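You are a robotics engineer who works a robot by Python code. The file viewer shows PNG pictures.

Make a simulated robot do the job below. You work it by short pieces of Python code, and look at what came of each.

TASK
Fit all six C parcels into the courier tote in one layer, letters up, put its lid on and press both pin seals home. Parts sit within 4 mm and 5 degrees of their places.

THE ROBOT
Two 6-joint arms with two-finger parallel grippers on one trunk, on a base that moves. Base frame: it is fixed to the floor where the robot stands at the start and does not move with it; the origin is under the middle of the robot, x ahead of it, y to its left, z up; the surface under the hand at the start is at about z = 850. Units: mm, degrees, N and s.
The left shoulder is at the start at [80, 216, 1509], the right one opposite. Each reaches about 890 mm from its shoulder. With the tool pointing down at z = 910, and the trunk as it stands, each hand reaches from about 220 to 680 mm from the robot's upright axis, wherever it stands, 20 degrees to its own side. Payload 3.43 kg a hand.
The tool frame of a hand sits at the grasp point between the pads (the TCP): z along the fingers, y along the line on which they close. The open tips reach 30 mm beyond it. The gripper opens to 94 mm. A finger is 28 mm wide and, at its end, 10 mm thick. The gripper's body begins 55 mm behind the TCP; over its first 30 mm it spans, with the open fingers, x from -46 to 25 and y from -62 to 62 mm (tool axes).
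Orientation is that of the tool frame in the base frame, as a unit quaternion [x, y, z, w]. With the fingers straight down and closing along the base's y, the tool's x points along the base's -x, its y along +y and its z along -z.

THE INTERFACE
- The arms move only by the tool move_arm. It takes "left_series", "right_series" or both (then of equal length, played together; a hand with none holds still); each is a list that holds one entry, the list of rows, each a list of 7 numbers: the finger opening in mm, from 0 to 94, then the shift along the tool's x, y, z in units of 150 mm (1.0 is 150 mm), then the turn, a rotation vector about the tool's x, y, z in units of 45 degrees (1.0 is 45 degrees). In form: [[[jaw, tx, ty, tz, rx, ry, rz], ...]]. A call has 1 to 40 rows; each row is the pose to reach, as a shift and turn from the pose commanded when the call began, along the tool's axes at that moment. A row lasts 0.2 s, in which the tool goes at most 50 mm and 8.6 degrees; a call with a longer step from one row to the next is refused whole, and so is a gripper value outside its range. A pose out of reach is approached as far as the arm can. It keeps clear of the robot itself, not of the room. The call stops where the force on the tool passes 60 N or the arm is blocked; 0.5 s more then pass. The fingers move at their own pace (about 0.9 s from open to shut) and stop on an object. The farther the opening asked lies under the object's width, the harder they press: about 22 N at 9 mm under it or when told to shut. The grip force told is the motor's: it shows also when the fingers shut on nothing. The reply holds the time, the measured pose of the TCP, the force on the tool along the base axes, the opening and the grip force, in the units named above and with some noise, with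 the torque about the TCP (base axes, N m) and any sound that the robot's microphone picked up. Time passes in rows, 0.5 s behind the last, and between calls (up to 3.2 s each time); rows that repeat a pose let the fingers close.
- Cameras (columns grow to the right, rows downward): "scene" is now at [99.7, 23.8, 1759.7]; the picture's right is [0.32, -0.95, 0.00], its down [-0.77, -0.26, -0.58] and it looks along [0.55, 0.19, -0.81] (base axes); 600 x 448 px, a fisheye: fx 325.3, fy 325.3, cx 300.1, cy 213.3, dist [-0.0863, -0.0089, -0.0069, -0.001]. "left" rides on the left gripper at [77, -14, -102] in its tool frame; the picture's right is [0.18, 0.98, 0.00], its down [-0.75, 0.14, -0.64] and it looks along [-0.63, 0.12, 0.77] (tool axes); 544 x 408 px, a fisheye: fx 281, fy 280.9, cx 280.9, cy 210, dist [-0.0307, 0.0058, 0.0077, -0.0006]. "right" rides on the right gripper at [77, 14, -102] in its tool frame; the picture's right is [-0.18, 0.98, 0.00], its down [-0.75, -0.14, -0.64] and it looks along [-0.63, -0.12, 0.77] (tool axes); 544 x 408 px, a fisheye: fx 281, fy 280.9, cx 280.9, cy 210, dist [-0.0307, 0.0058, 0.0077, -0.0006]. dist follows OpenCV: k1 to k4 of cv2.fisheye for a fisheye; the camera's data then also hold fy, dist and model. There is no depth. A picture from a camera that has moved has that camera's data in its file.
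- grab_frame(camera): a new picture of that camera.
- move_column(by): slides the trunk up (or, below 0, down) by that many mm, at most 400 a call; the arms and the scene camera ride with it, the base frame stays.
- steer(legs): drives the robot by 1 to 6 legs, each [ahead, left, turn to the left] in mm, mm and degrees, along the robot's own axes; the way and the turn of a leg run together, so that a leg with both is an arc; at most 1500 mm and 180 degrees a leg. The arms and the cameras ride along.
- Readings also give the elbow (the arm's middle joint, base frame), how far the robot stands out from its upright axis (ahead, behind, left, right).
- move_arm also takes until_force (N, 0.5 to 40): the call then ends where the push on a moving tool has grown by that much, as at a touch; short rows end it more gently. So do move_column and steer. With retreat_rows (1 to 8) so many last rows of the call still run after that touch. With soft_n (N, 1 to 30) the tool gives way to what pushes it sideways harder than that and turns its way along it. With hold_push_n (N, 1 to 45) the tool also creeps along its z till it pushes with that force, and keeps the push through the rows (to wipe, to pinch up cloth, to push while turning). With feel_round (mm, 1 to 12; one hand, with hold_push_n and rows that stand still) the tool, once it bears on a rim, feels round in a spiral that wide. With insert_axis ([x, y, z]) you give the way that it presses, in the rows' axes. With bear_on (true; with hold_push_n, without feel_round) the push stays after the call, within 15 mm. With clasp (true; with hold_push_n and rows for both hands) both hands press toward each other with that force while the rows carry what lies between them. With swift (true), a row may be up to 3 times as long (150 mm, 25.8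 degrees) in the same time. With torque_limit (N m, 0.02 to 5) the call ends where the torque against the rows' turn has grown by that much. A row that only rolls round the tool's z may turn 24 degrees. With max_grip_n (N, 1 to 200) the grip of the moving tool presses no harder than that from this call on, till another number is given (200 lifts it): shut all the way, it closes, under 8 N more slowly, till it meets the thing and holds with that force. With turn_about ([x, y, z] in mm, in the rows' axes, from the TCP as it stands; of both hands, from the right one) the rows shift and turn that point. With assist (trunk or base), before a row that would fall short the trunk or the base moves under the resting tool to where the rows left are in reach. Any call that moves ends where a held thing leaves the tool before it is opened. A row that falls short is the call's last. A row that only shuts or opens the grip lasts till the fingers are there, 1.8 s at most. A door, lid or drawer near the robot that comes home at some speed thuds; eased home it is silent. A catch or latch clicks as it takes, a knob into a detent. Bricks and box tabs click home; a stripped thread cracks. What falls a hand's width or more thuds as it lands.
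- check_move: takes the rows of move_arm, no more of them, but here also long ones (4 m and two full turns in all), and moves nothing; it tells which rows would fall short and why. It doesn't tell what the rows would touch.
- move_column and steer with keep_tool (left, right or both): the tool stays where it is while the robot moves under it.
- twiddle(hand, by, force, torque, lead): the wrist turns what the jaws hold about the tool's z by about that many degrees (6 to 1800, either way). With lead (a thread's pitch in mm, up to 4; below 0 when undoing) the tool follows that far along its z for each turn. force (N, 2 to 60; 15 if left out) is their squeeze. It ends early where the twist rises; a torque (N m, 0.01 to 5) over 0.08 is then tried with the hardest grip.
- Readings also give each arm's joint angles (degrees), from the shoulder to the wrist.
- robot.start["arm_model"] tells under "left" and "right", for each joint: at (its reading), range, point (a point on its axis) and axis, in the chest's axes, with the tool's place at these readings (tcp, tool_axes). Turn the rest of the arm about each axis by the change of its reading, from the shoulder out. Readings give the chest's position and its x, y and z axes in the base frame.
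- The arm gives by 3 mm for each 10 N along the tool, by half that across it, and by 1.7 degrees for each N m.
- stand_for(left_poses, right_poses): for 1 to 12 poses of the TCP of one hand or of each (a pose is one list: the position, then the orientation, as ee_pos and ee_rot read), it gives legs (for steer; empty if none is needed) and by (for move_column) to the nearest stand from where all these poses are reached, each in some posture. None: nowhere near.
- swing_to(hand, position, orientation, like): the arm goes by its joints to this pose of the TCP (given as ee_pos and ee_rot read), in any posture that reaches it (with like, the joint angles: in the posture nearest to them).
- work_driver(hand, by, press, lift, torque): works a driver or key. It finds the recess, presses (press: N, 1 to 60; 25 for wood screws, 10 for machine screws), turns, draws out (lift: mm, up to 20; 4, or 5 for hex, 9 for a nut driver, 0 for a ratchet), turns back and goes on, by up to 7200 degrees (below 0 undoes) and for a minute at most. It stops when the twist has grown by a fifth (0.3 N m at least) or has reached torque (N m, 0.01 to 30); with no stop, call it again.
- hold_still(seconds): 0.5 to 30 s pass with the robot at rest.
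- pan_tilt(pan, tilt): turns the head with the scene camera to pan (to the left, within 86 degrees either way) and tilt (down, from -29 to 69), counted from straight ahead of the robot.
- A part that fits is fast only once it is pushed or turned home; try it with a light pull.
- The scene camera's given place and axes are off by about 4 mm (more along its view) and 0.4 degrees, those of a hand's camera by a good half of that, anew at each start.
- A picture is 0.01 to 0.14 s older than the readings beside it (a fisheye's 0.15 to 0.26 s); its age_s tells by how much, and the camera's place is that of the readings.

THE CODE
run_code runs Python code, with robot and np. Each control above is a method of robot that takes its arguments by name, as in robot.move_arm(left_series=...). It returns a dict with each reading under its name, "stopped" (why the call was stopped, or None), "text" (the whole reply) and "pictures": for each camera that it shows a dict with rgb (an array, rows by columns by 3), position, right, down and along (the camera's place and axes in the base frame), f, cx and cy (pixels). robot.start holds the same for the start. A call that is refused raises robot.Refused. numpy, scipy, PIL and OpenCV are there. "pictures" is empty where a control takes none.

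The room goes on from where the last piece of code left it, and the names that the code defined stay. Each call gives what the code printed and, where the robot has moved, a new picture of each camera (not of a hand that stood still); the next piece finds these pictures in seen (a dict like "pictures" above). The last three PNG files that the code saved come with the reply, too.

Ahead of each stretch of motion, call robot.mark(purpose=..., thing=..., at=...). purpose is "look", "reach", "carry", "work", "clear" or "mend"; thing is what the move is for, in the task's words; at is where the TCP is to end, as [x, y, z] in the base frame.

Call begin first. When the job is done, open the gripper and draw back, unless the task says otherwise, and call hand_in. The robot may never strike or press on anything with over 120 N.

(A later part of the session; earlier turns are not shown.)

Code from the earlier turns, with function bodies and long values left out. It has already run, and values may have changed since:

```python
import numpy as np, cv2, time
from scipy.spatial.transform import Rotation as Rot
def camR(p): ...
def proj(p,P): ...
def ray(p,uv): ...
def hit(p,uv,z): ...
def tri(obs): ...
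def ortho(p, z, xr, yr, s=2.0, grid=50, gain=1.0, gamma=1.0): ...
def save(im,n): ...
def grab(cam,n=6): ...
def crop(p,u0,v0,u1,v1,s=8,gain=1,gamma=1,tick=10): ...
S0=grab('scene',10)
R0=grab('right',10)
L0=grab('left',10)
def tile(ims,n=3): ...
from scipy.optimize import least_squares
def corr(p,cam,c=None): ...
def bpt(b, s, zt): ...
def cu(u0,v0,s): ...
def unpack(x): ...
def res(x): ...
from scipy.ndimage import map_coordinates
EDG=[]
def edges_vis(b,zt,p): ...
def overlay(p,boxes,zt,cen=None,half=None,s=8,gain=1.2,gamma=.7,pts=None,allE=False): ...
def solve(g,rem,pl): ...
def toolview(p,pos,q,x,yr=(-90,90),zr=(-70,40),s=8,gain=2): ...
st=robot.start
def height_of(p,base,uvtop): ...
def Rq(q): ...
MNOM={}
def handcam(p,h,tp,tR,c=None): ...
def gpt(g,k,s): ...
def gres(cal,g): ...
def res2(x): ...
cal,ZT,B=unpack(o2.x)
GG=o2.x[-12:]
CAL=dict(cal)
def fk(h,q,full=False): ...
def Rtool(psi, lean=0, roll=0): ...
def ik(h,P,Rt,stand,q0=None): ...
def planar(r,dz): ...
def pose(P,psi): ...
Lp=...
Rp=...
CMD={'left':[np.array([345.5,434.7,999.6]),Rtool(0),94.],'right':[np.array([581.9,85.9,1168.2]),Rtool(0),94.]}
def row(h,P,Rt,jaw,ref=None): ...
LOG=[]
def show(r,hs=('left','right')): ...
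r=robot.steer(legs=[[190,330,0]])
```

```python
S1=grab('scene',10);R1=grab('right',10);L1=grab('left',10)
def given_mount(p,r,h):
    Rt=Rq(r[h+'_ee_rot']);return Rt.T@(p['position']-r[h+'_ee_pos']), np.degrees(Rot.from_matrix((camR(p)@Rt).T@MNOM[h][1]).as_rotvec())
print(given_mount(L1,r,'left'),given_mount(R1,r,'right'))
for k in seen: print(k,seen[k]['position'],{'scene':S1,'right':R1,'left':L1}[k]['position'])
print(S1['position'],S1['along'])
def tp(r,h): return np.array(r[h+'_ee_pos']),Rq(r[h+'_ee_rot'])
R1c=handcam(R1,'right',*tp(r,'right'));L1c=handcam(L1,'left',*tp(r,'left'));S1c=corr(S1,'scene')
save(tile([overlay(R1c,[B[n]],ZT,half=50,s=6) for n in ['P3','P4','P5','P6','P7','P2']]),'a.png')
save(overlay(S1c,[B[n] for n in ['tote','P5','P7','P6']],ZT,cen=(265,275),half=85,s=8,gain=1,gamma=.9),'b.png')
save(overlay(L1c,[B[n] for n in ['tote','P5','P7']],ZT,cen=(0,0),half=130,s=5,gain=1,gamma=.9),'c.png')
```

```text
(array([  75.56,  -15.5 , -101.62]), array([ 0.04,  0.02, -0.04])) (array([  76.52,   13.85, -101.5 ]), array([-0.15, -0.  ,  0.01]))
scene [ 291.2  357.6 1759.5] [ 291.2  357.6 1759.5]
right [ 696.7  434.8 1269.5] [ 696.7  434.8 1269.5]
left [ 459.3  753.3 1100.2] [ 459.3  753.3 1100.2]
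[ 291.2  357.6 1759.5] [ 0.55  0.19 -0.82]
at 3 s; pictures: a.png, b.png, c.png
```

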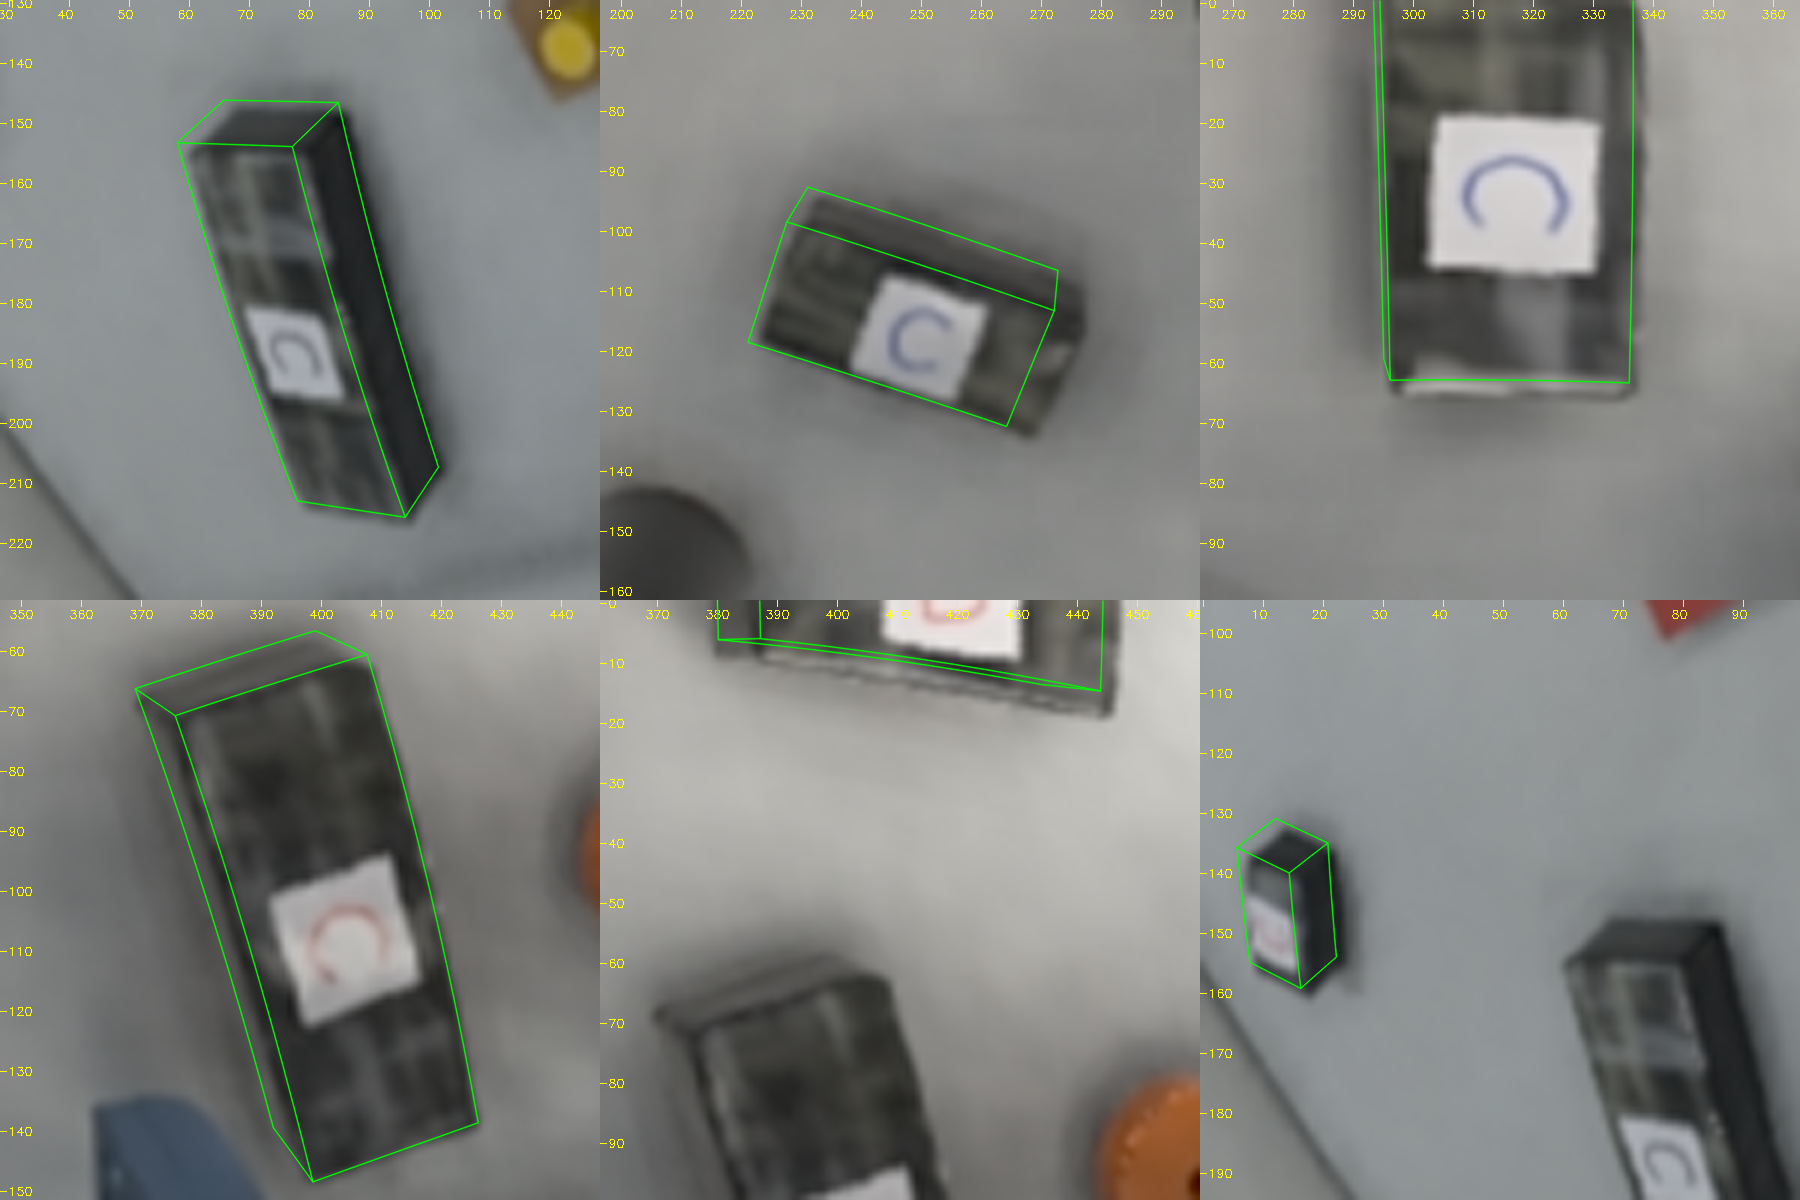

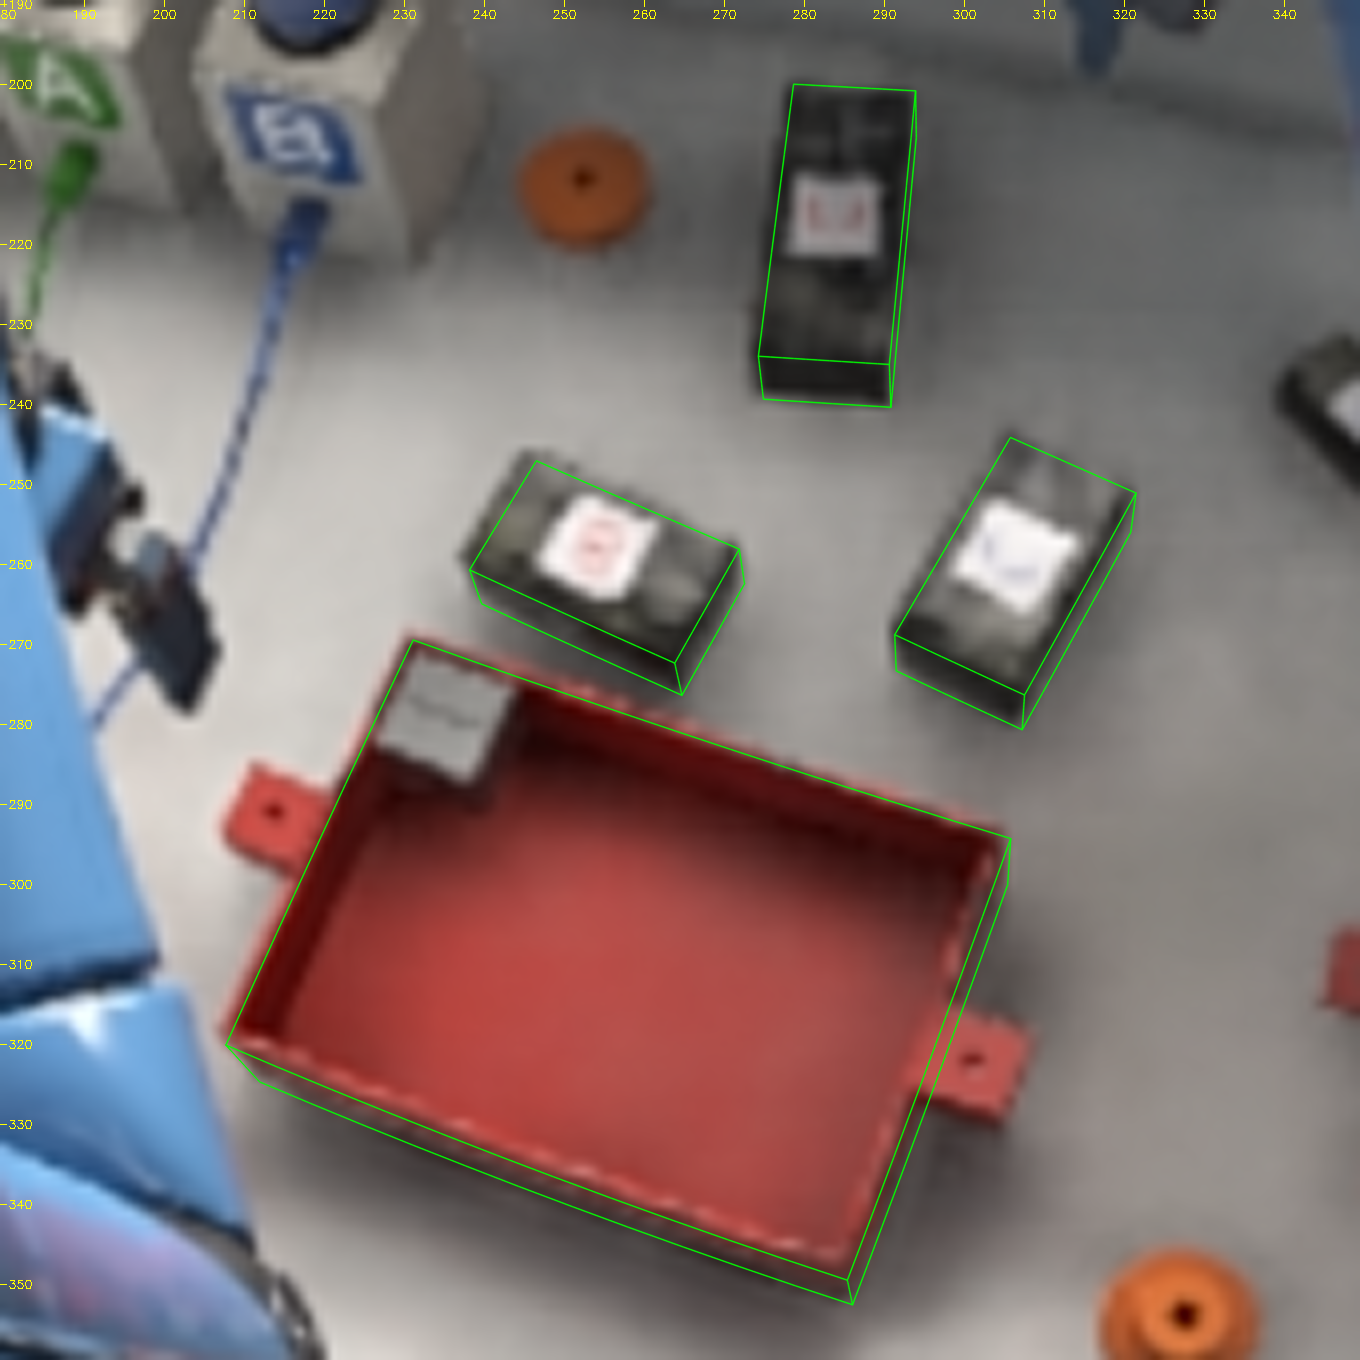

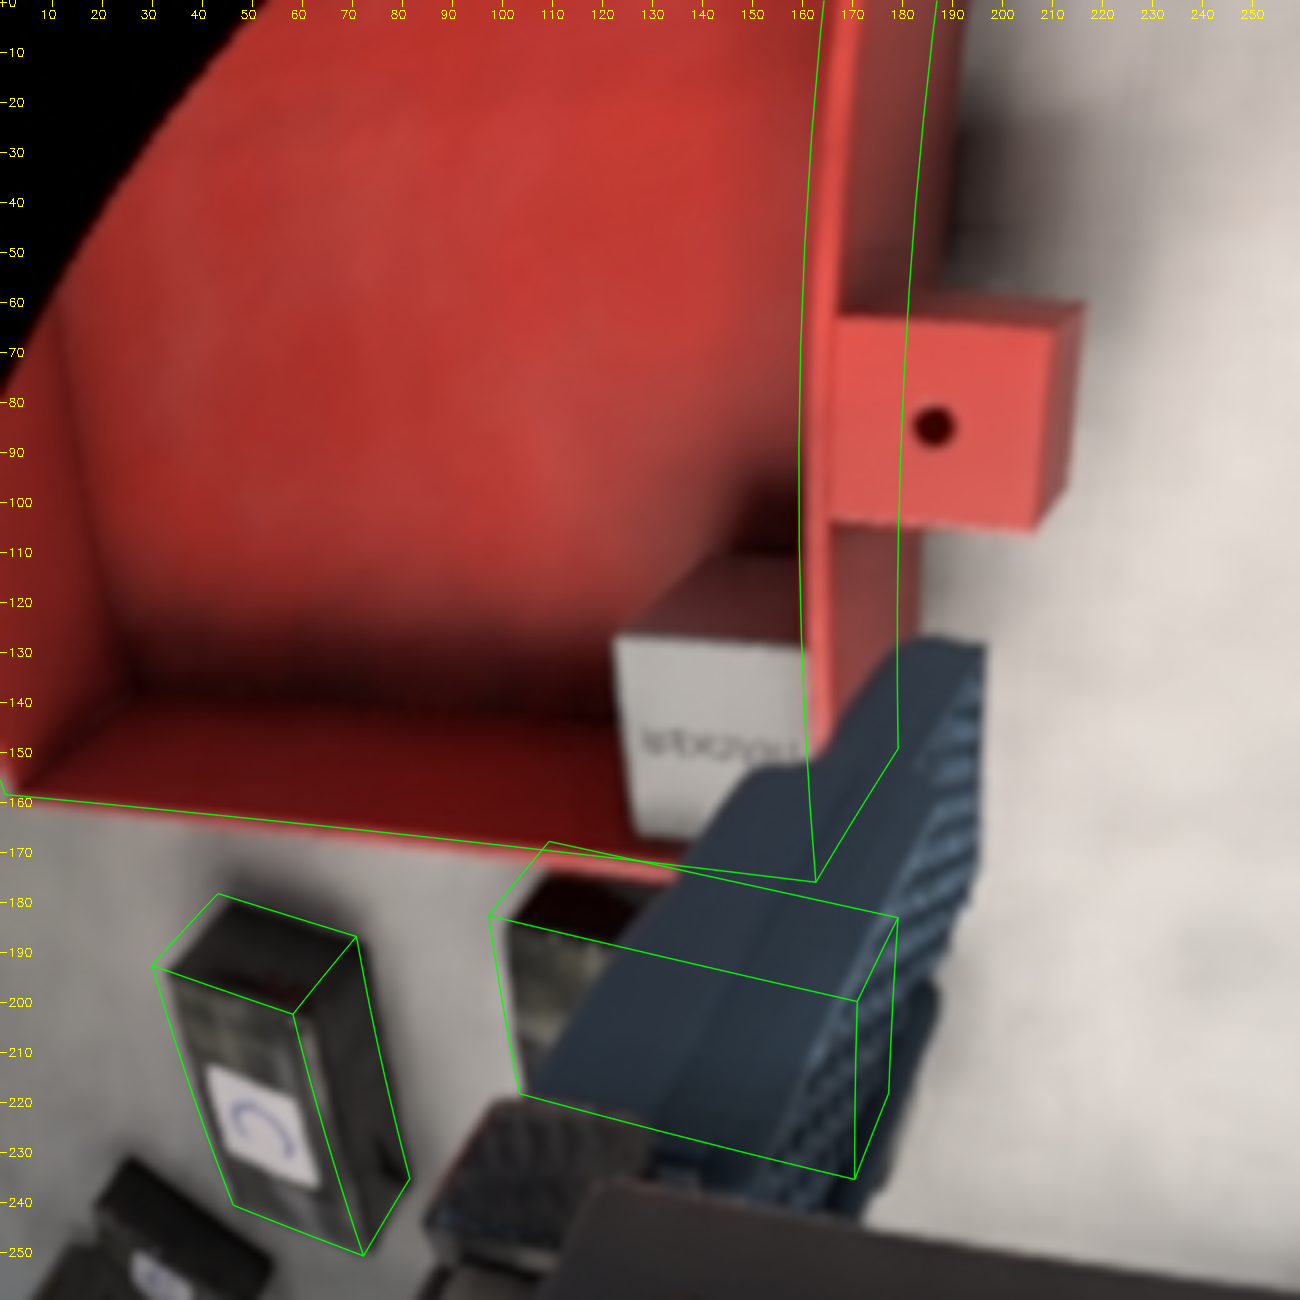

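```python
PAR={'scene':CAL['scene'].copy(),'left':CAL['left'].copy(),'right':CAL['right'].copy(),'zt':np.array([852.]),'g':GG.copy(),
 'tote':np.array([519.,560.5,.6]),'toteD':np.array([174,236,50,4.,33,33,18.]), # W,L,H,wall,lug width,lug length,lug height
 'blk':np.array([41.,41,44,0,0]),'lid':np.array([622,168,4.4]),'lidD':np.array([174,236,4.,32,32]),'hole':np.array([134.5])}
PRI={'scene':(np.zeros(6),[3,3,6,.3,.3,.3]),'left':(np.zeros(6),[2.5,2.5,5,.3,.3,.3]),'right':(np.zeros(6),[2.5,2.5,5,.3,.3,.3]),'zt':([850],[4])}
for n in ['P1','P2','P3','P4','P5','P6','P7']:
    PAR[n]=B[n][:3].copy();PAR[n+'D']=B[n][3:].copy()
PAR['P4D'][0]=74;PAR['P4'][:2]+=[3,4]
for n in ('P5','P6','P7'): PAR[n][:2]+=[2,2]
def mkbox(pose,off,dims,z0):
    a=np.radians(pose[2]);c,s=np.cos(a),np.sin(a)
    return np.array([pose[0]+c*off[0]-s*off[1],pose[1]+s*off[0]+c*off[1],pose[2],*dims,z0])
def bp(b,s): return bpt(b,s,b[6])
def scene_boxes(P,state):
    zt=P['zt'][0];o={}
    if 'tote' in state:
        t=P[state['tote']];W,L,H,w,lw,ll,lh=P['toteD'];k=P['blk']
        o['tote']=mkbox(t,(0,0),(W,L,H),zt);o['cav']=mkbox(t,(0,0),(W-2*w,L-2*w,H-4),zt+4)
        for s,nm in((1,'L'),(-1,'R')):
            o['lug'+nm]=mkbox(t,(0,s*(L/2+ll/2)),(lw,ll,lh),zt+H-lh)
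            o['_wx'+nm]=mkbox(t,(s*(W/2-w/2),0),(w,L,H),zt);o['_wy'+nm]=mkbox(t,(0,s*(L/2-w/2)),(W,w,H),zt)
        o['_fl']=mkbox(t,(0,0),(W,L,4),zt)
        o['blk']=mkbox(t,(W/2-w-k[0]/2-k[3],L/2-w-k[1]/2-k[4]),(k[0],k[1],k[2]-4),zt+4)
    for n,key in state.items():
        if n[0]=='P':
            v=P[key];o[n]=mkbox(v,(0,0),P[n+'D'],zt+(4 if key!=n else 0))
    if 'lid' in state:
        v=P[state['lid']];W,L,H,lw,ll=P['lidD'];z0=zt if state['lid']=='lid' else zt+P['toteD'][2]
        o['lid']=mkbox(v,(0,0),(W,L,H),z0)
        for s,nm in((1,'L'),(-1,'R')): o['tab'+nm]=mkbox(v,(0,s*(L/2+ll/2)),(lw,ll,H),z0)
    return o
VIEWS={}
def fuse(r,h,p=None):
    P,Rt=tp(r,h);Ps=[P];Rs=[Rt]
    if p is not None:
        R2=camR(p).T@MNOM[h][1];Rs.append(R2);Ps.append(p['position']-R2@MNOM[h][0])
    return np.mean(Ps,0),Rot.from_matrix(Rs).mean().as_matrix()
def addview(name,p,cam,r,state,skip=()):
    v={'p':p,'cam':cam,'r':r,'state':dict(state),'skip':set(skip),'obs':{},'pts':[]}
    if cam!='scene': v['tp']=fuse(r,cam,p)
    VIEWS[name]=v;PAR['n_'+name]=np.zeros(6);PRI['n_'+name]=(np.zeros(6),[.6,.6,.5,.07,.07,.07])
def toolpose(name,P=None):
    P=PAR if P is None else P;v=VIEWS[name];n=P['n_'+name]
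    return v['tp'][0]+n[:3],Rot.from_rotvec(np.radians(n[3:])).as_matrix()@v['tp'][1]
def vcam(name,P=None):
    P=PAR if P is None else P;v=VIEWS[name]
    if v['cam']=='scene': return corr(v['p'],'scene',P['scene']+P['n_'+name])
    return handcam(v['p'],v['cam'],*toolpose(name,P),P[v['cam']])
def slab(O,X,lo,hi):
    d=X-O;d=np.where(np.abs(d)<1e-9,1e-9,d);t0=(lo-O)/d;t1=(hi-O)/d
    tn=np.minimum(t0,t1).max(-1);tf=np.maximum(t0,t1).min(-1)
    return (tn<tf)&(tn<1)&(tf>0)
def occl_box(C,X,b,e):
    Rz=Rot.from_euler('z',b[2],degrees=True).as_matrix();c=np.array([b[0],b[1],b[6]+b[5]/2]);hh=b[3:6]/2+e
    return slab((C-c)@Rz,(X-c)@Rz,-hh,hh)
def occl_robot(name,C,X):
    v=VIEWS[name];r=v['r'];m=np.zeros(len(X),bool)
    for h in('left','right'):
        P,Rt=tp(r,h);g=r[h+'_finger_gap']/2;O=(C-P)@Rt;Y=(X-P)@Rt;own=h==v['cam'];e=1.5 if own else 8
        sol=[((-46,-62,-150),(25,62,-54)),((-15,g,-2),(15,g+10,30)),((-15,-g-10,-2),(15,-g,30)),((-20,g-2,-60),(16,g+18,2)),((-20,-g-18,-60),(16,-g+2,2))]
        if not own: sol.append(((20,-35,-150),(100,35,-80)))
        for lo,hi in sol: m|=slab(O,Y,np.array(lo)-e,np.array(hi)+e)
        if own:
            for lo,hi in v.get('held',[]): m|=slab(O,Y,np.array(lo)-e,np.array(hi)+e)
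            continue
        pts=fk(h,r[h+'_joint angles'],True)[2];A=np.array(r['chest axes']);pts=[np.array(r['chest position'])+q@A for q in pts]
        for a,b in((0,1),(1,3),(3,5),(5,6)):
            for t in np.linspace(0,1,12):
                c=pts[a]*(1-t)+pts[b]*t;d=X-C;tt=np.clip(((c-C)@d.T)/(d*d).sum(1),0,1);m|=np.linalg.norm(C+d*tt[:,None]-c,axis=1)<55
    return m
def edge_list(n,b,cam,camname):
    if n=='cav':
        return [] if camname=='scene' else [(np.array(s0,float),np.array(s1,float),False) for s0,s1,_ in EDG if s0[2]==1 and s1[2]==1]
    out=edges_vis(b,b[6],cam)
    if n[:3] in('lid','tab','blk'): out=[e for e in out if e[0][2]==1 and e[1][2]==1]
    if n[:3] in('lug','tab'):
        s=-1 if n[3]=='L' else 1;out=[e for e in out if not(e[0][1]==s and e[1][1]==s)]
    return out
def measure(name,rng=3.0,only=None,thr=5):
    v=VIEWS[name];cam=vcam(name);bx=scene_boxes(PAR,v['state']);img=v['p']['rgb'].astype(np.float32);H,W=img.shape[:2];C=cam['position']
    for n,b in bx.items():
        if n[0]=='_' or n in v['skip'] or (only and n not in only): continue
        S=[];M=[];N=[];Wt=[]
        for s0,s1,sil in edge_list(n,b,cam,v['cam']):
            if (bp(b,(s0+s1)/2)-C)@cam['along']<0: continue
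            ln=np.linalg.norm(proj(cam,bp(b,s0))-proj(cam,bp(b,s1)))
            if ln<7: continue
            k=int(np.clip(ln/5,2,14));m=min(2.5/ln,.3);s=s0+(s1-s0)*np.linspace(m,1-m,k)[:,None]
            X=bp(b,s);uv=proj(cam,X);t=proj(cam,bp(b,s+(s1-s0)*1e-3))-uv;t/=np.linalg.norm(t,axis=1)[:,None];nn=np.stack([-t[:,1],t[:,0]],1)
            ok=(uv[:,0]>4)&(uv[:,0]<W-5)&(uv[:,1]>4)&(uv[:,1]<H-5)&(np.hypot(uv[:,0]-cam['cx'],uv[:,1]-cam['cy'])<(296 if v['cam']!='scene' else 300))&~occl_robot(name,C,X)
            for n2,b2 in bx.items():
                if n2 in('tote','cav',n): continue
                near=(n in('tote','cav','lugL','lugR','blk') and (n2[0]=='_' or n2[:3]=='lug')) or (n[:3] in('lid','tab') and n2[:3] in('lid','tab','_wx','_wy','lug')) or n2=='_fl'
                ok&=~occl_box(C,X,b2,-.6 if near else 1.0)
            if n=='tote':
                for l in('lugL','lugR'): ok&=~occl_box(X+[0,0,.01],X,bx[l],1.5)
            offs=np.arange(-rng-1,rng+1.01,.25)
            for i in np.where(ok)[0]:
                q=uv[i]+offs[:,None,None]*nn[i]+np.array([-1.5,-.5,.5,1.5])[None,:,None]*t[i]
                pr=np.stack([map_coordinates(v.setdefault('sp',[__import__('scipy.ndimage').ndimage.spline_filter(img[...,c]) for c in range(3)]) [c] if 'sp' not in v else v['sp'][c],[q[...,1],q[...,0]],order=3,prefilter=False,mode='nearest').mean(1) for c in range(3)],1)
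                g=np.linalg.norm(pr[4:]-pr[:-4],axis=1)/np.sqrt(3);oo=offs[2:-2]
                pk=[j for j in range(1,len(g)-1) if g[j]>=g[j-1] and g[j]>g[j+1] and g[j]>thr and abs(oo[j])<=rng]
                if not pk: continue
                j=max(pk,key=lambda j:np.sqrt(g[j])*np.exp(-.5*(oo[j]/(rng*.7))**2));d=oo[j]+.125*(g[j-1]-g[j+1])/(g[j-1]-2*g[j]+g[j+1])
                S.append(s[i]);M.append(uv[i]+d*nn[i]);N.append(nn[i]);Wt.append(min(1,g[j]/18)*(.5 if(n[0]=='P' and not sil) else 1))
        v['obs'][n]=tuple(map(np.array,(S,M,N,Wt))) if S else None
def holes(P,state,which):
    zt=P['zt'][0]
    if which[0]=='t': return bp(mkbox(P[state['tote']],(0,(1 if which[1]=='L' else -1)*P['hole'][0]),(0,0,0),zt+P['toteD'][2]),(0,0,0))
    z0=zt if state['lid']=='lid' else zt+P['toteD'][2]
    return bp(mkbox(P[state['lid']],(0,(1 if which[1]=='L' else -1)*P['hole'][0]),(0,0,0),z0+P['lidD'][2]),(0,0,0))
def vres(name,P):
    v=VIEWS[name];cam=vcam(name,P);bx=scene_boxes(P,v['state']);r=[np.zeros(0)]
    for n,ob in v['obs'].items():
        if ob is None: continue
        S,M,N,Wt=ob;r.append(((proj(cam,bp(bx[n],S))-M)*N).sum(1)*Wt/.6)
    for w,uv in v['pts']: r.append((proj(cam,holes(P,v['state'],w))-uv)/.25)
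    return np.concatenate(r)
def solveBA(keys,views,grip=True):
    keys=[k for k in keys if k in PAR];sz=np.cumsum([0]+[len(PAR[k]) for k in keys]);x0=np.concatenate([PAR[k] for k in keys])
    def un(x): return {**PAR,**{k:x[sz[i]:sz[i+1]] for i,k in enumerate(keys)}}
    def f(x):
        P=un(x);r=[vres(v,P) for v in views]
        r+=[(P[k]-np.array(PRI[k][0]))/np.array(PRI[k][1]) for k in keys if k in PRI]
        if grip: r.append(gres(P,P['g']))
        r.append((x-x0)/30)
        return np.concatenate(r)
    s=least_squares(f,x0,loss='soft_l1',x_scale='jac',max_nfev=15);PAR.update({k:np.array(v) for k,v in un(s.x).items()})
    for c in CAL: CAL[c]=PAR[c]
    return s
def ovl(name,cen,half,s,gain=1,gamma=.8,only=None,hv=None):
    v=VIEWS[name];cam=vcam(name);bx=scene_boxes(PAR,v['state']);H,W=v['p']['rgb'].shape[:2];hv=hv or half
    if isinstance(cen,str): cen=proj(cam,bp(bx[cen],(0,0,.5)))
    u0=int(min(max(cen[0]-half,0),W-2*half));v0=int(min(max(cen[1]-hv,0),H-2*hv))
    im=crop(cam,u0,v0,u0+2*half,v0+2*hv,s,gain,gamma,tick=10 if s>=5 else 20)
    for n,b in bx.items():
        if n[0]=='_' or(only and n not in only): continue
        if (bp(b,(0,0,0))-cam['position'])@cam['along']<0: continue
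        for s0,s1,_ in edge_list(n,b,cam,v['cam']):
            uv=proj(cam,bp(b,s0+(s1-s0)*np.linspace(0,1,16)[:,None]));cv2.polylines(im,[np.int32(((uv-[u0,v0]+.5)*s-.5)*16)],False,(0,255,0),1,cv2.LINE_AA,4)
        if v['obs'].get(n) is not None:
            for q in v['obs'][n][1]: cv2.circle(im,tuple(map(int,(q-[u0,v0]+.5)*s)),2,(0,200,255),-1)
    return im
def blob(p,uv,rad,dark=True,ch=0):
    uv=np.array(uv,float)
    for _ in range(4):
        u0,v0=np.int32(np.round(uv))-int(rad)-1;n=2*int(rad)+3;a=p['rgb'][v0:v0+n,u0:u0+n,ch].astype(float);vv,uu=np.mgrid[v0:v0+n,u0:u0+n]
        d=np.hypot(uu-uv[0],vv-uv[1]);bg=np.median(a[(d>rad-1)&(d<=rad+1)]);w=np.clip((bg-a) if dark else (a-bg),0,None)*(d<=rad);w=np.clip(w-.15*w.max(),0,None)
        uv=np.array([(w*uu).sum(),(w*vv).sum()])/w.sum()
    return uv
STATE={n:n for n in ['tote','lid','P1','P2','P3','P4','P5','P6','P7']}
for nm,p,c,rr_ in [('S0',S0,'scene',st),('R0',R0,'right',st),('L0',L0,'left',st),('S1',S1,'scene',r),('R1',R1,'right',r),('L1',L1,'left',r)]: addview(nm,p,c,rr_,STATE)
VIEWS['R0']['pts']=[('lR',blob(R0,(252,105.6),5)),('lL',blob(R0,(418.2,74.5),5)),('tR',blob(R0,(497.6,29),4))]
VIEWS['S0']['pts']=[('tR',blob(S0,(221.6,232.9),2.5))]
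VIEWS['S1']['pts']=[('tL',blob(S1,(213.8,290.9),3)),('tR',blob(S1,(301.1,321.8),3))]
VIEWS['L1']['pts']=[('tL',blob(L1,(186.4,84.9),8))]
t0=time.time()
for rng in (4,2.5,1.8):
    for v in VIEWS: measure(v,rng if VIEWS[v]['cam']!='scene' else min(rng,2.2))
    s=solveBA(list(PAR),list(VIEWS));print(s.cost,len(s.fun),time.time()-t0)
for k in PAR: print(k,PAR[k])
save(ovl('L1',(0,0),130,5),'a.png');save(ovl('R1',(272,110),272,3,hv=120,gain=1.3),'b.png');save(ovl('S1',(265,275),85,8),'c.png')
```

```text
344.11477855558496 1478 15.277742147445679
256.0072971478367 1472 23.886964321136475
217.64590684283263 1459 30.342813730239868
scene [ 4.97  0.44 -4.76 -0.18  0.1  -0.11]
left [-3.08 -0.39  7.7   0.01 -0.11  0.16]
right [ 1.95 -2.33 -1.27 -0.09  0.   -0.04]
zt [849.32]
g [ 13.44 -13.41  47.08  29.21  24.07  38.73  21.27 -63.12  23.41  46.25 -54.64 -73.05]
tote [520.71 559.38   0.38]
toteD [171.16 234.69  50.97   1.99  31.87  33.29  23.09]
blk [39.9  45.42 42.99  1.25 -3.17]
lid [621.9  166.77   4.41]
lidD [175.69 237.     4.58  33.01  32.89]
hole [134.42]
P1 [469.82  29.11  21.34]
P1D [95.94 33.3  27.87]
P2 [ 734.77 -191.59  -38.02]
P2D [53.01 34.06 25.31]
P3 [879.59 -29.09 -18.62]
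P3D [157.31  55.07  30.38]
P4 [832.39 363.44  56.98]
P4D [74.89 32.69 29.09]
P5 [722.11 478.98  -8.85]
P5D [95.4  55.47 33.11]
P6 [846.31 598.68  15.09]
P6D [135.98  50.93  33.32]
P7 [671.6  630.2   84.22]
P7D [94.41 53.41 31.13]
n_S0 [-0.05 -0.05  0.08  0.01 -0.02  0.  ]
n_R0 [-0.17  0.04  0.22  0.01 -0.02  0.05]
n_L0 [ 1.13  0.06  0.05 -0.01 -0.   -0.  ]
n_S1 [ 0.15  0.07 -0.11 -0.02  0.02 -0.01]
n_R1 [ 0.12 -0.23 -0.04 -0.02  0.   -0.17]
n_L1 [-0.85  0.24 -0.23  0.01  0.02  0.  ]
at 3 s; pictures: a.png, b.png, c.png
```

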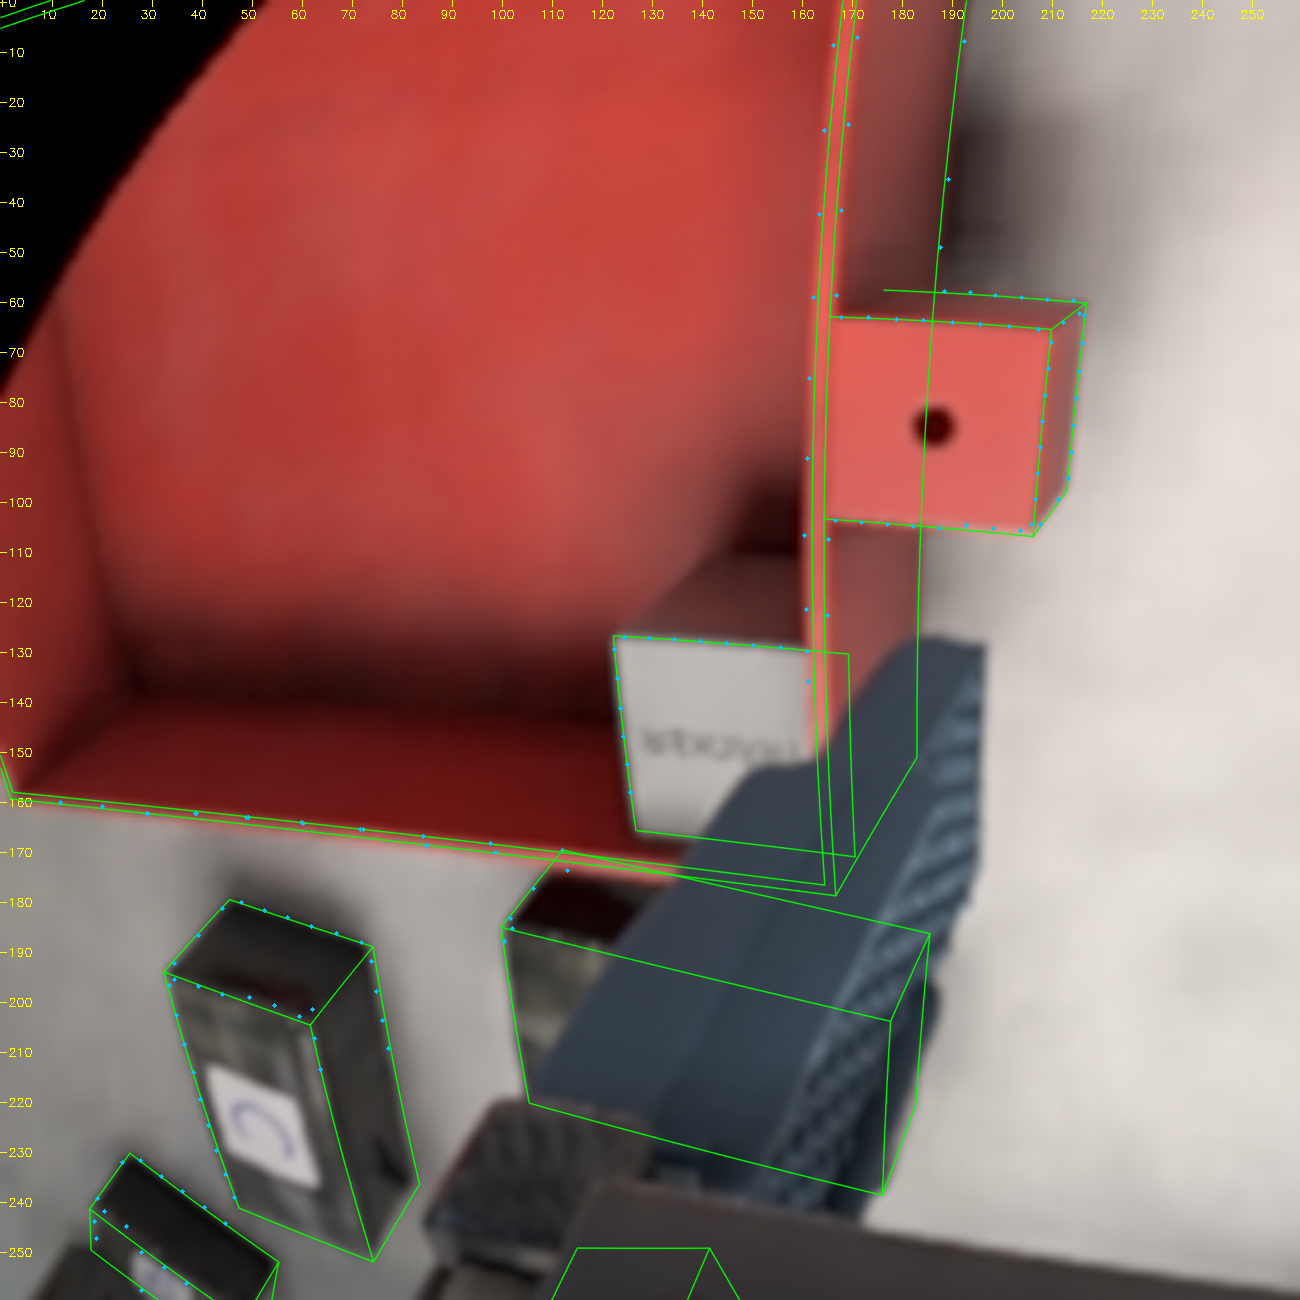

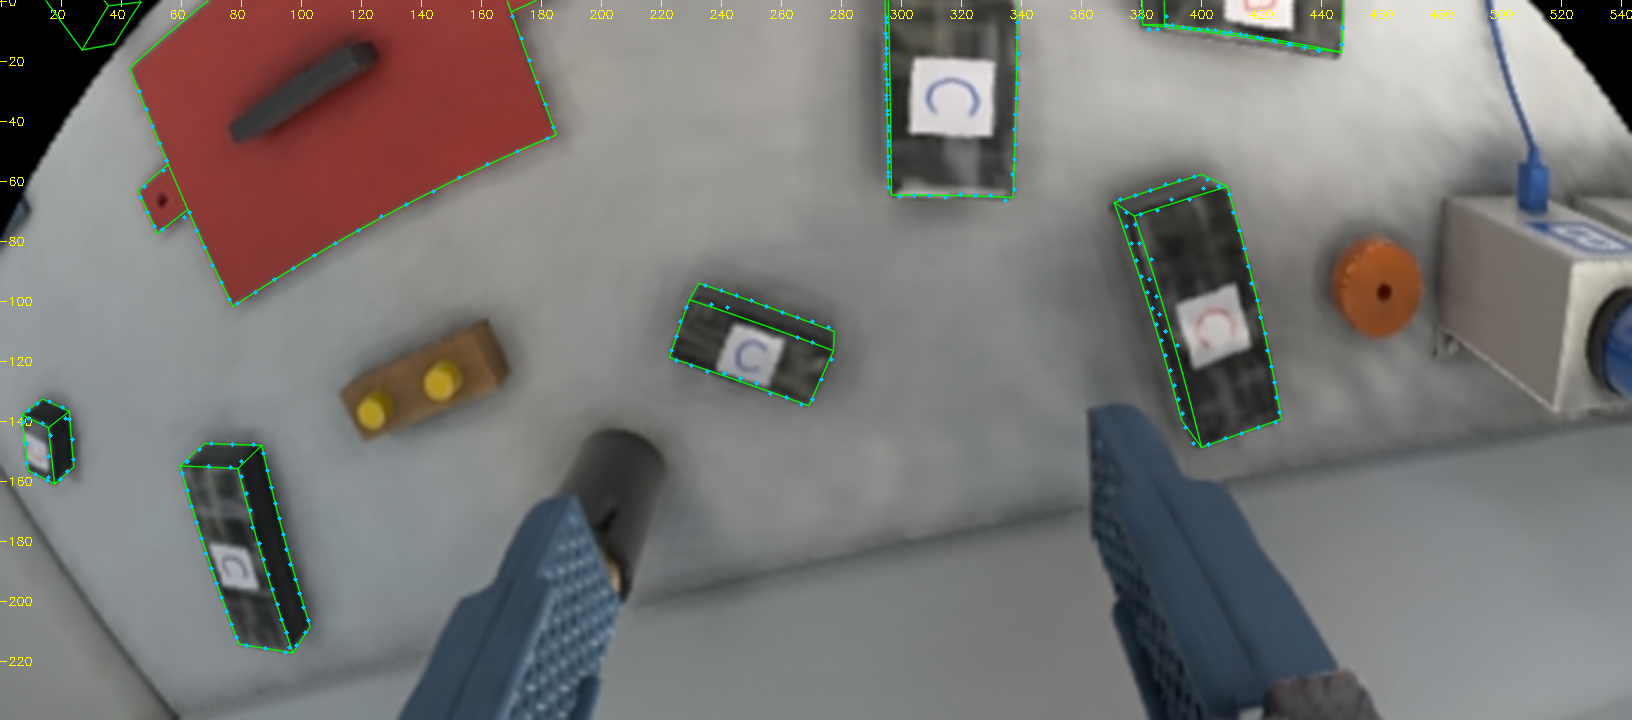

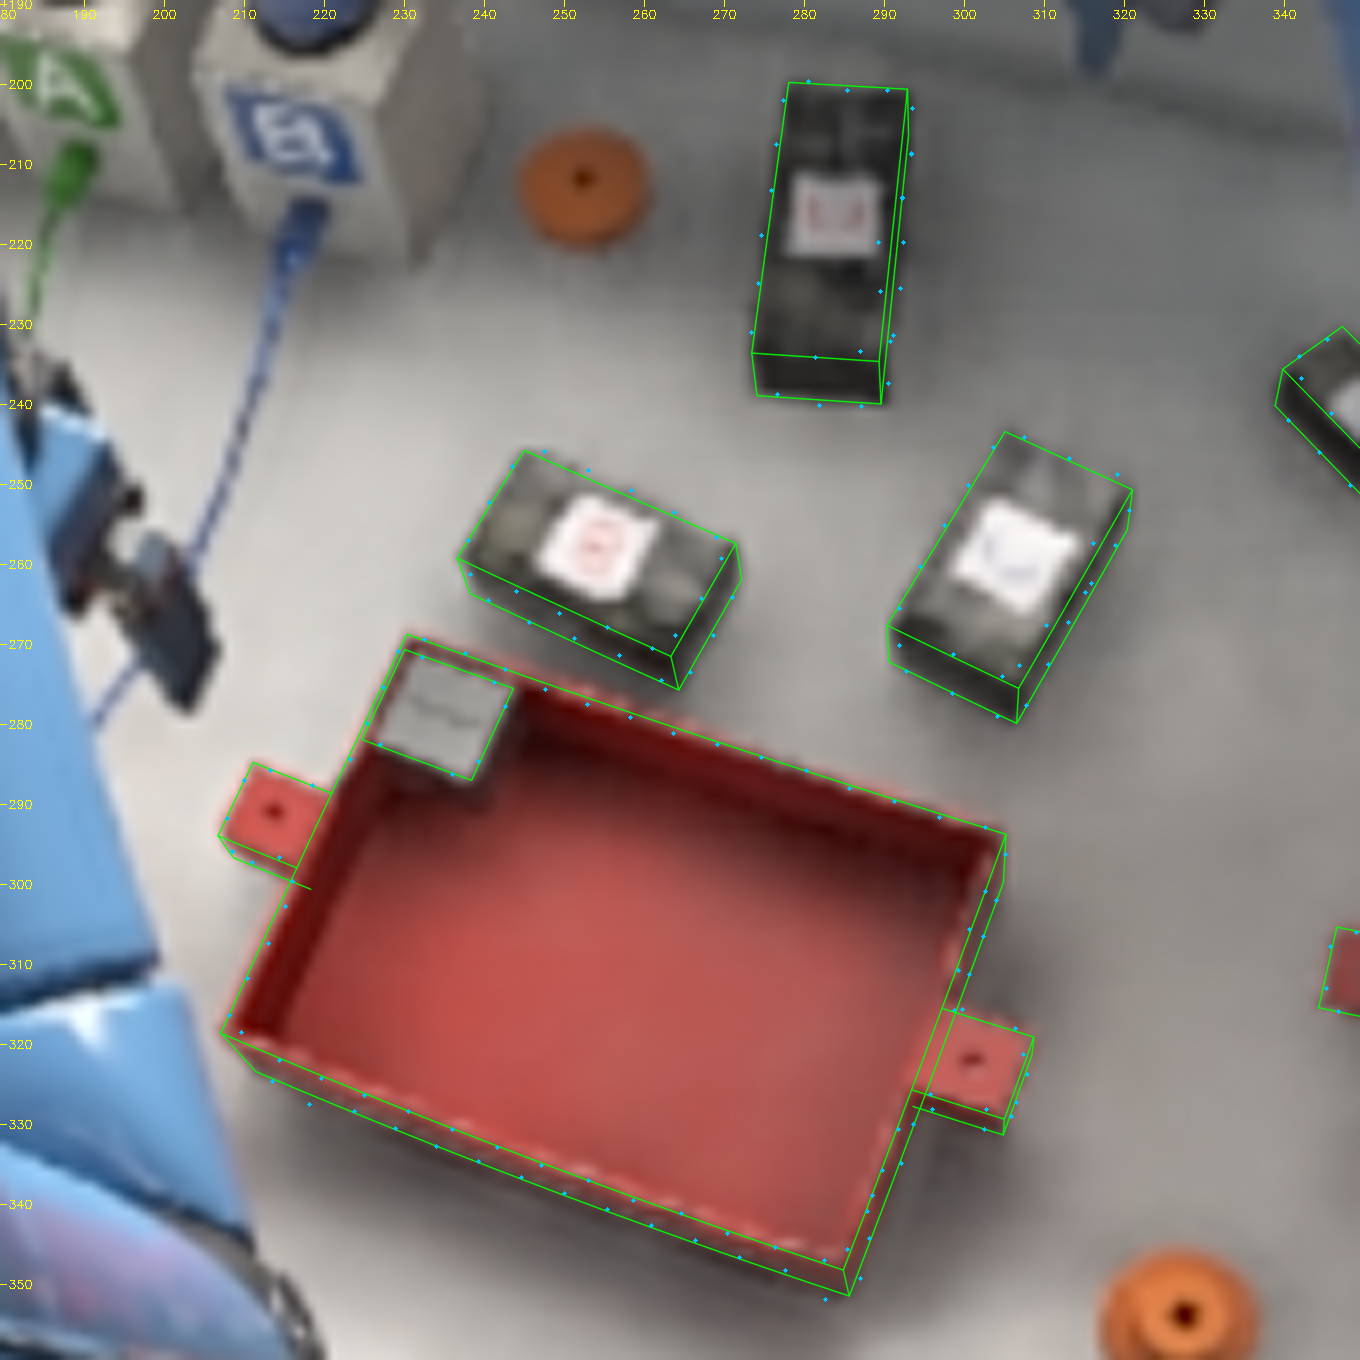

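```python
from scipy.spatial.transform import Slerp
def sync(h,r,psi=None):
    P,Rt=fuse(r,h,r['pictures'].get(h));ps=np.degrees(np.arctan2(-Rt[1,0],-Rt[0,0])) if psi is None else psi
    CMD[h]=[P,Rtool(ps),CMD[h][2]]
def plan(h,wps,v=44,w=7.8,blend=25,n=None,acc=2.0,dec=2.5,start=None):
    # wps: (pos, psi or R, jaw[, blend]) ; the jaw value holds from the start of the leg that leads to this point
    p0,R0_,j0=start or CMD[h];Ps=[np.array(p0,float)]+[np.array(x[0],float) for x in wps]
    Rs=[R0_]+[Rtool(x[1]) if np.isscalar(x[1]) else x[1] for x in wps];J=[x[2] for x in wps];K=len(wps)
    RV=[np.zeros(3)]
    for i in range(K): RV.append(RV[-1]+np.degrees(Rot.from_matrix(Rs[i+1]@Rs[i].T).as_rotvec()))
    sl=Slerp(np.arange(K+1),Rot.from_matrix(Rs));ln=[max(np.linalg.norm(Ps[i+1]-Ps[i]),1e-6) for i in range(K)]
    Q=[np.r_[Ps[i],i] for i in range(K+1)];D=[Q[0]]
    for i in range(1,K):
        bl=wps[i-1][3] if len(wps[i-1])>3 else blend;a=min(bl/ln[i-1],.5 if i>1 else .9);b=min(bl/ln[i],.5 if i<K-1 else .9)
        A=Q[i]+(Q[i-1]-Q[i])*a;Bq=Q[i]+(Q[i+1]-Q[i])*b
        D+=list(np.linspace(D[-1],A,30)[1:]);D+=[(1-t)**2*A+2*t*(1-t)*Q[i]+t*t*Bq for t in np.linspace(0,1,30)[1:]]
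    D+=list(np.linspace(D[-1],Q[K],30)[1:]);D=np.array(D);D[:,3]=np.clip(D[:,3],0,K);RR=sl(D[:,3])
    c=np.r_[0,np.cumsum(np.maximum(np.linalg.norm(np.diff(D[:,:3],axis=0),axis=1)/v,np.degrees((RR[1:]*RR[:-1].inv()).magnitude())/w)+1e-9)]
    N=n or max(1,int(np.ceil(c[-1]+(acc+dec)/2*min(1,np.sqrt(c[-1]/2))-.3)))
    tt=np.linspace(0,N,N*20+1);k=max(1,(N-c[-1])/((acc+dec)/2)) if n else 1;aa,dd=min(acc*k,N*.45),min(dec*k,N*.55)
    vel=np.minimum(1,np.minimum(tt/aa,(N-tt)/dd));s=np.r_[0,np.cumsum((vel[1:]+vel[:-1])/2)];s=s[20::20]/s[-1]*c[-1]
    out=[]
    for si in s:
        q=np.array([np.interp(si,c,D[:,i]) for i in range(4)]);out.append((q[:3],sl(np.clip(q[3],0,K)).as_matrix(),J[min(int(np.ceil(q[3]-1e-6))-1,K-1) if q[3]>1e-6 else 0]))
    return out
def rows_of(h,seq): return [[row(h,*s) for s in seq]]
def check(**seqs):
    t=robot.check_move(**{h+'_series':rows_of(h,s) for h,s in seqs.items()})['text'];print('check:',t,{h:len(s) for h,s in seqs.items()});return t=='every row is in reach'
def go(left=None,right=None,chk=True,**kw):
    seqs={h:list(s) for h,s in(('left',left),('right',right)) if s}
    N=max(len(s) for s in seqs.values())
    for s in seqs.values(): s+= [s[-1]]*(N-len(s))
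    if chk and not check(**seqs): raise RuntimeError('not in reach')
    r=robot.move_arm(**{h+'_series':rows_of(h,s) for h,s in seqs.items()},**kw)
    for h,s in seqs.items():
        CMD[h]=[np.array(s[-1][0]),s[-1][1],s[-1][2]]
        if r['stopped']: CMD[h][0]=fuse(r,h,r['pictures'].get(h))[0]
    show(r,list(seqs))
    for h in seqs: print('  cmd',h,CMD[h][0],'err',fuse(r,h,r['pictures'].get(h))[0]-CMD[h][0])
    extra=[l for l in r['text'].split('\n') if l.split(':')[0] not in st]
    if extra: print('  text:',extra)
    return r
CMD['left']=[toolpose('L1')[0],Rtool(.3),94.];CMD['right']=[toolpose('R1')[0],Rtool(.3),94.]
sR=plan('right',[((750,200,1085),-20,94,120),((720,-20,1070),-40,94)])
sL=plan('left',[((775,580,1010),15,94)],n=len(sR)-2)
robot.mark(purpose='reach',thing='C parcel (long, red letter)',at=[775,580,1010])
r=go(left=sL,right=sR)
```

```text
check: right hand would fall short: row 2, 3, 4, 5, 6, 7, 8, 9, 10 (row 2: joint 5 at its end (1 is at the shoulder); short by 11.0 mm and 1.0 degrees; another posture of the arm reaches the last pose; with assist the robot looks for a place from which the rows are in reach) {'left': 13, 'right': 13}
Traceback (most recent call last):
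  File "code16", line 48, in <module>
    r=go(left=sL,right=sR)
  File "code16", line 34, in go
    if chk and not check(**seqs): raise RuntimeError('not in reach')
                                  ^^^^^^^^^^^^^^^^^^^^^^^^^^^^^^^^^^
RuntimeError: not in reach
at 3 s; pictures: scene
```

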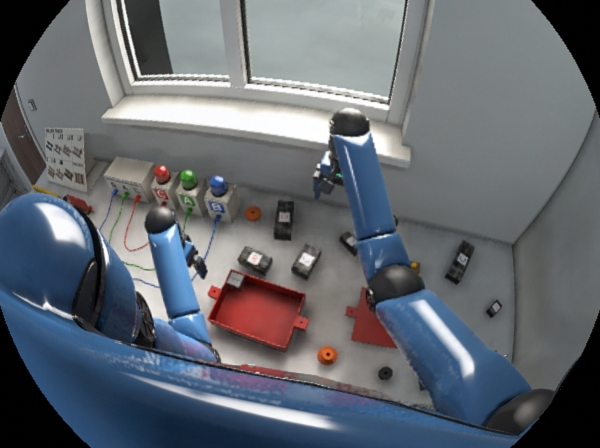

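```python
STAND=[191.3,332.5,.3,1508.6]
def qs(h,seq,stand=None,step=1):
    q=None;o=[]
    for P,Rt,_ in seq[::step]:
        q,e=ik(h,P,Rt,stand or STAND,q);o.append(np.r_[q[[0,1,3,4,5,6]],e])
    o=np.array(o);print(h,'q min',o.min(0).round(0),'max',o.max(0).round(0));return o
sR=plan('right',[((765,310,1070),-10,94,90),((740,-20,1060),-40,94)])
sL=plan('left',[((775,580,1010),15,94)],n=len(sR)-2)
qs('right',sR);qs('left',sL)
robot.mark(purpose='reach',thing='C parcel (long, red letter)',at=[775,580,1010])
r=go(left=sL,right=sR)
```

```text
right q min [ -30.   22.   70.   -0. -114.   24.    0.] max [  17.   43.   90.    0. -110.   31.    0.]
left q min [   3.   -1.   75.    0. -107.  -38.    0.] max [  38.   25.  108.    0. -100.   11.    0.]
check: every row is in reach {'left': 13, 'right': 13}
t 6.1 stopped: None base [190.8, 328.3, 0.5] chest [190.1, 330.8, 1508.9]
  left [775.9, 580.1, 1011.0] psi 15.06 z-axis [ 0.  0. -1.] F [-0.4, -0.5, -0.5] T [-0.02, 0.01, -0.01] gap 94.1 0.1 q [3.4, 25.2, 0.0, 75.1, 0.0, -100.2, 11.3]
  right [739.2, -20.5, 1059.2] psi -40.13 z-axis [-0.01 -0.   -1.  ] F [0.3, -0.8, -0.5] T [-0.01, -0.03, -0.02] gap 93.8 0.1 q [16.4, 23.2, 0.0, 86.9, -0.1, -110.3, 23.8]
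  extra {"left joints allow a turn about the tool's z of": [180.0, -160.0], "right joints allow a turn about the tool's z of": [140.0, -190.0]}
  cmd left [ 775.  580. 1010.] err [0.9 0.1 1. ]
  cmd right [ 740.  -20. 1060.] err [-0.8 -0.5 -0.8]
  text: ["left joints allow a turn about the tool's z of: [180.0, -160.0]", "right joints allow a turn about the tool's z of: [140.0, -190.0]"]
at 6 s; pictures: scene, right, left
```

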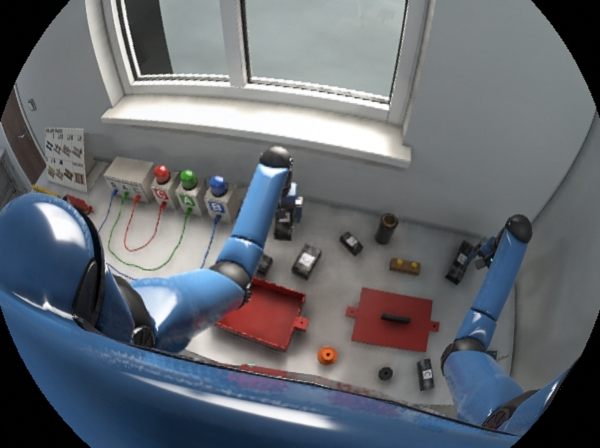

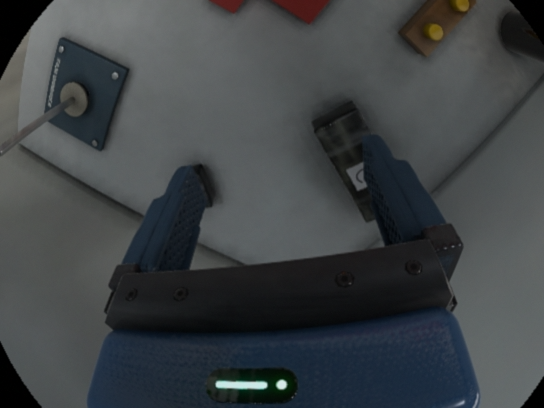

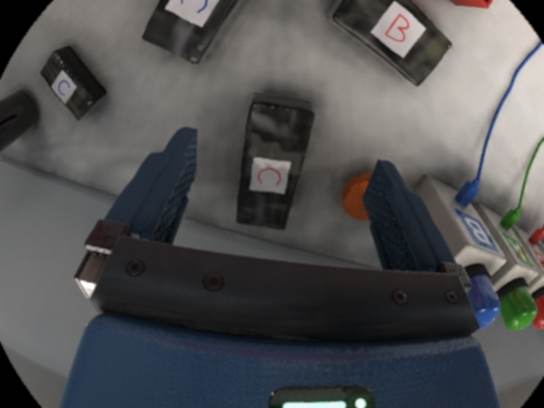

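```python
def snap(tag,r,cams,n=6,skip=()):
    for c in cams: addview(c[0].upper()+tag,grab(c,n),c,r,STATE,skip)
snap('2',r,['left','right','scene'])
save(crop(VIEWS['S1']['p'],330,120,430,185,10,1,1),'a.png');save(crop(S0,260,65,340,115,10,1,1),'b.png')
robot.mark(purpose='reach',thing='C parcel (long, red letter)',at=[775,580,960])
r=robot.move_column(by=-50);show(r)
for h in CMD: CMD[h][0]=CMD[h][0]-[0,0,50]
STAND[3]-=50
snap('3',r,['left','right'])
print(r['trunk travel left (down, up)'])
```

```text
t 7.3 stopped: None base [190.9, 328.2, 0.5] chest [189.0, 330.7, 1459.2]
  left [776.7, 579.3, 961.6] psi 15.06 z-axis [ 0.  0. -1.] F [0.6, -0.3, 0.0] T [0.0, 0.02, -0.01] gap 94.1 0.0 q [3.4, 25.2, 0.0, 74.9, 0.0, -100.1, 11.4]
  right [738.9, -19.9, 1009.4] psi -39.99 z-axis [-0. -0. -1.] F [-0.3, -0.3, -0.4] T [0.0, 0.01, 0.03] gap 93.8 0.1 q [16.4, 23.2, 0.0, 86.7, -0.2, -110.1, 23.8]
[-790.0, 50.0]
at 7 s; pictures: scene, right, left, a.png, b.png
```

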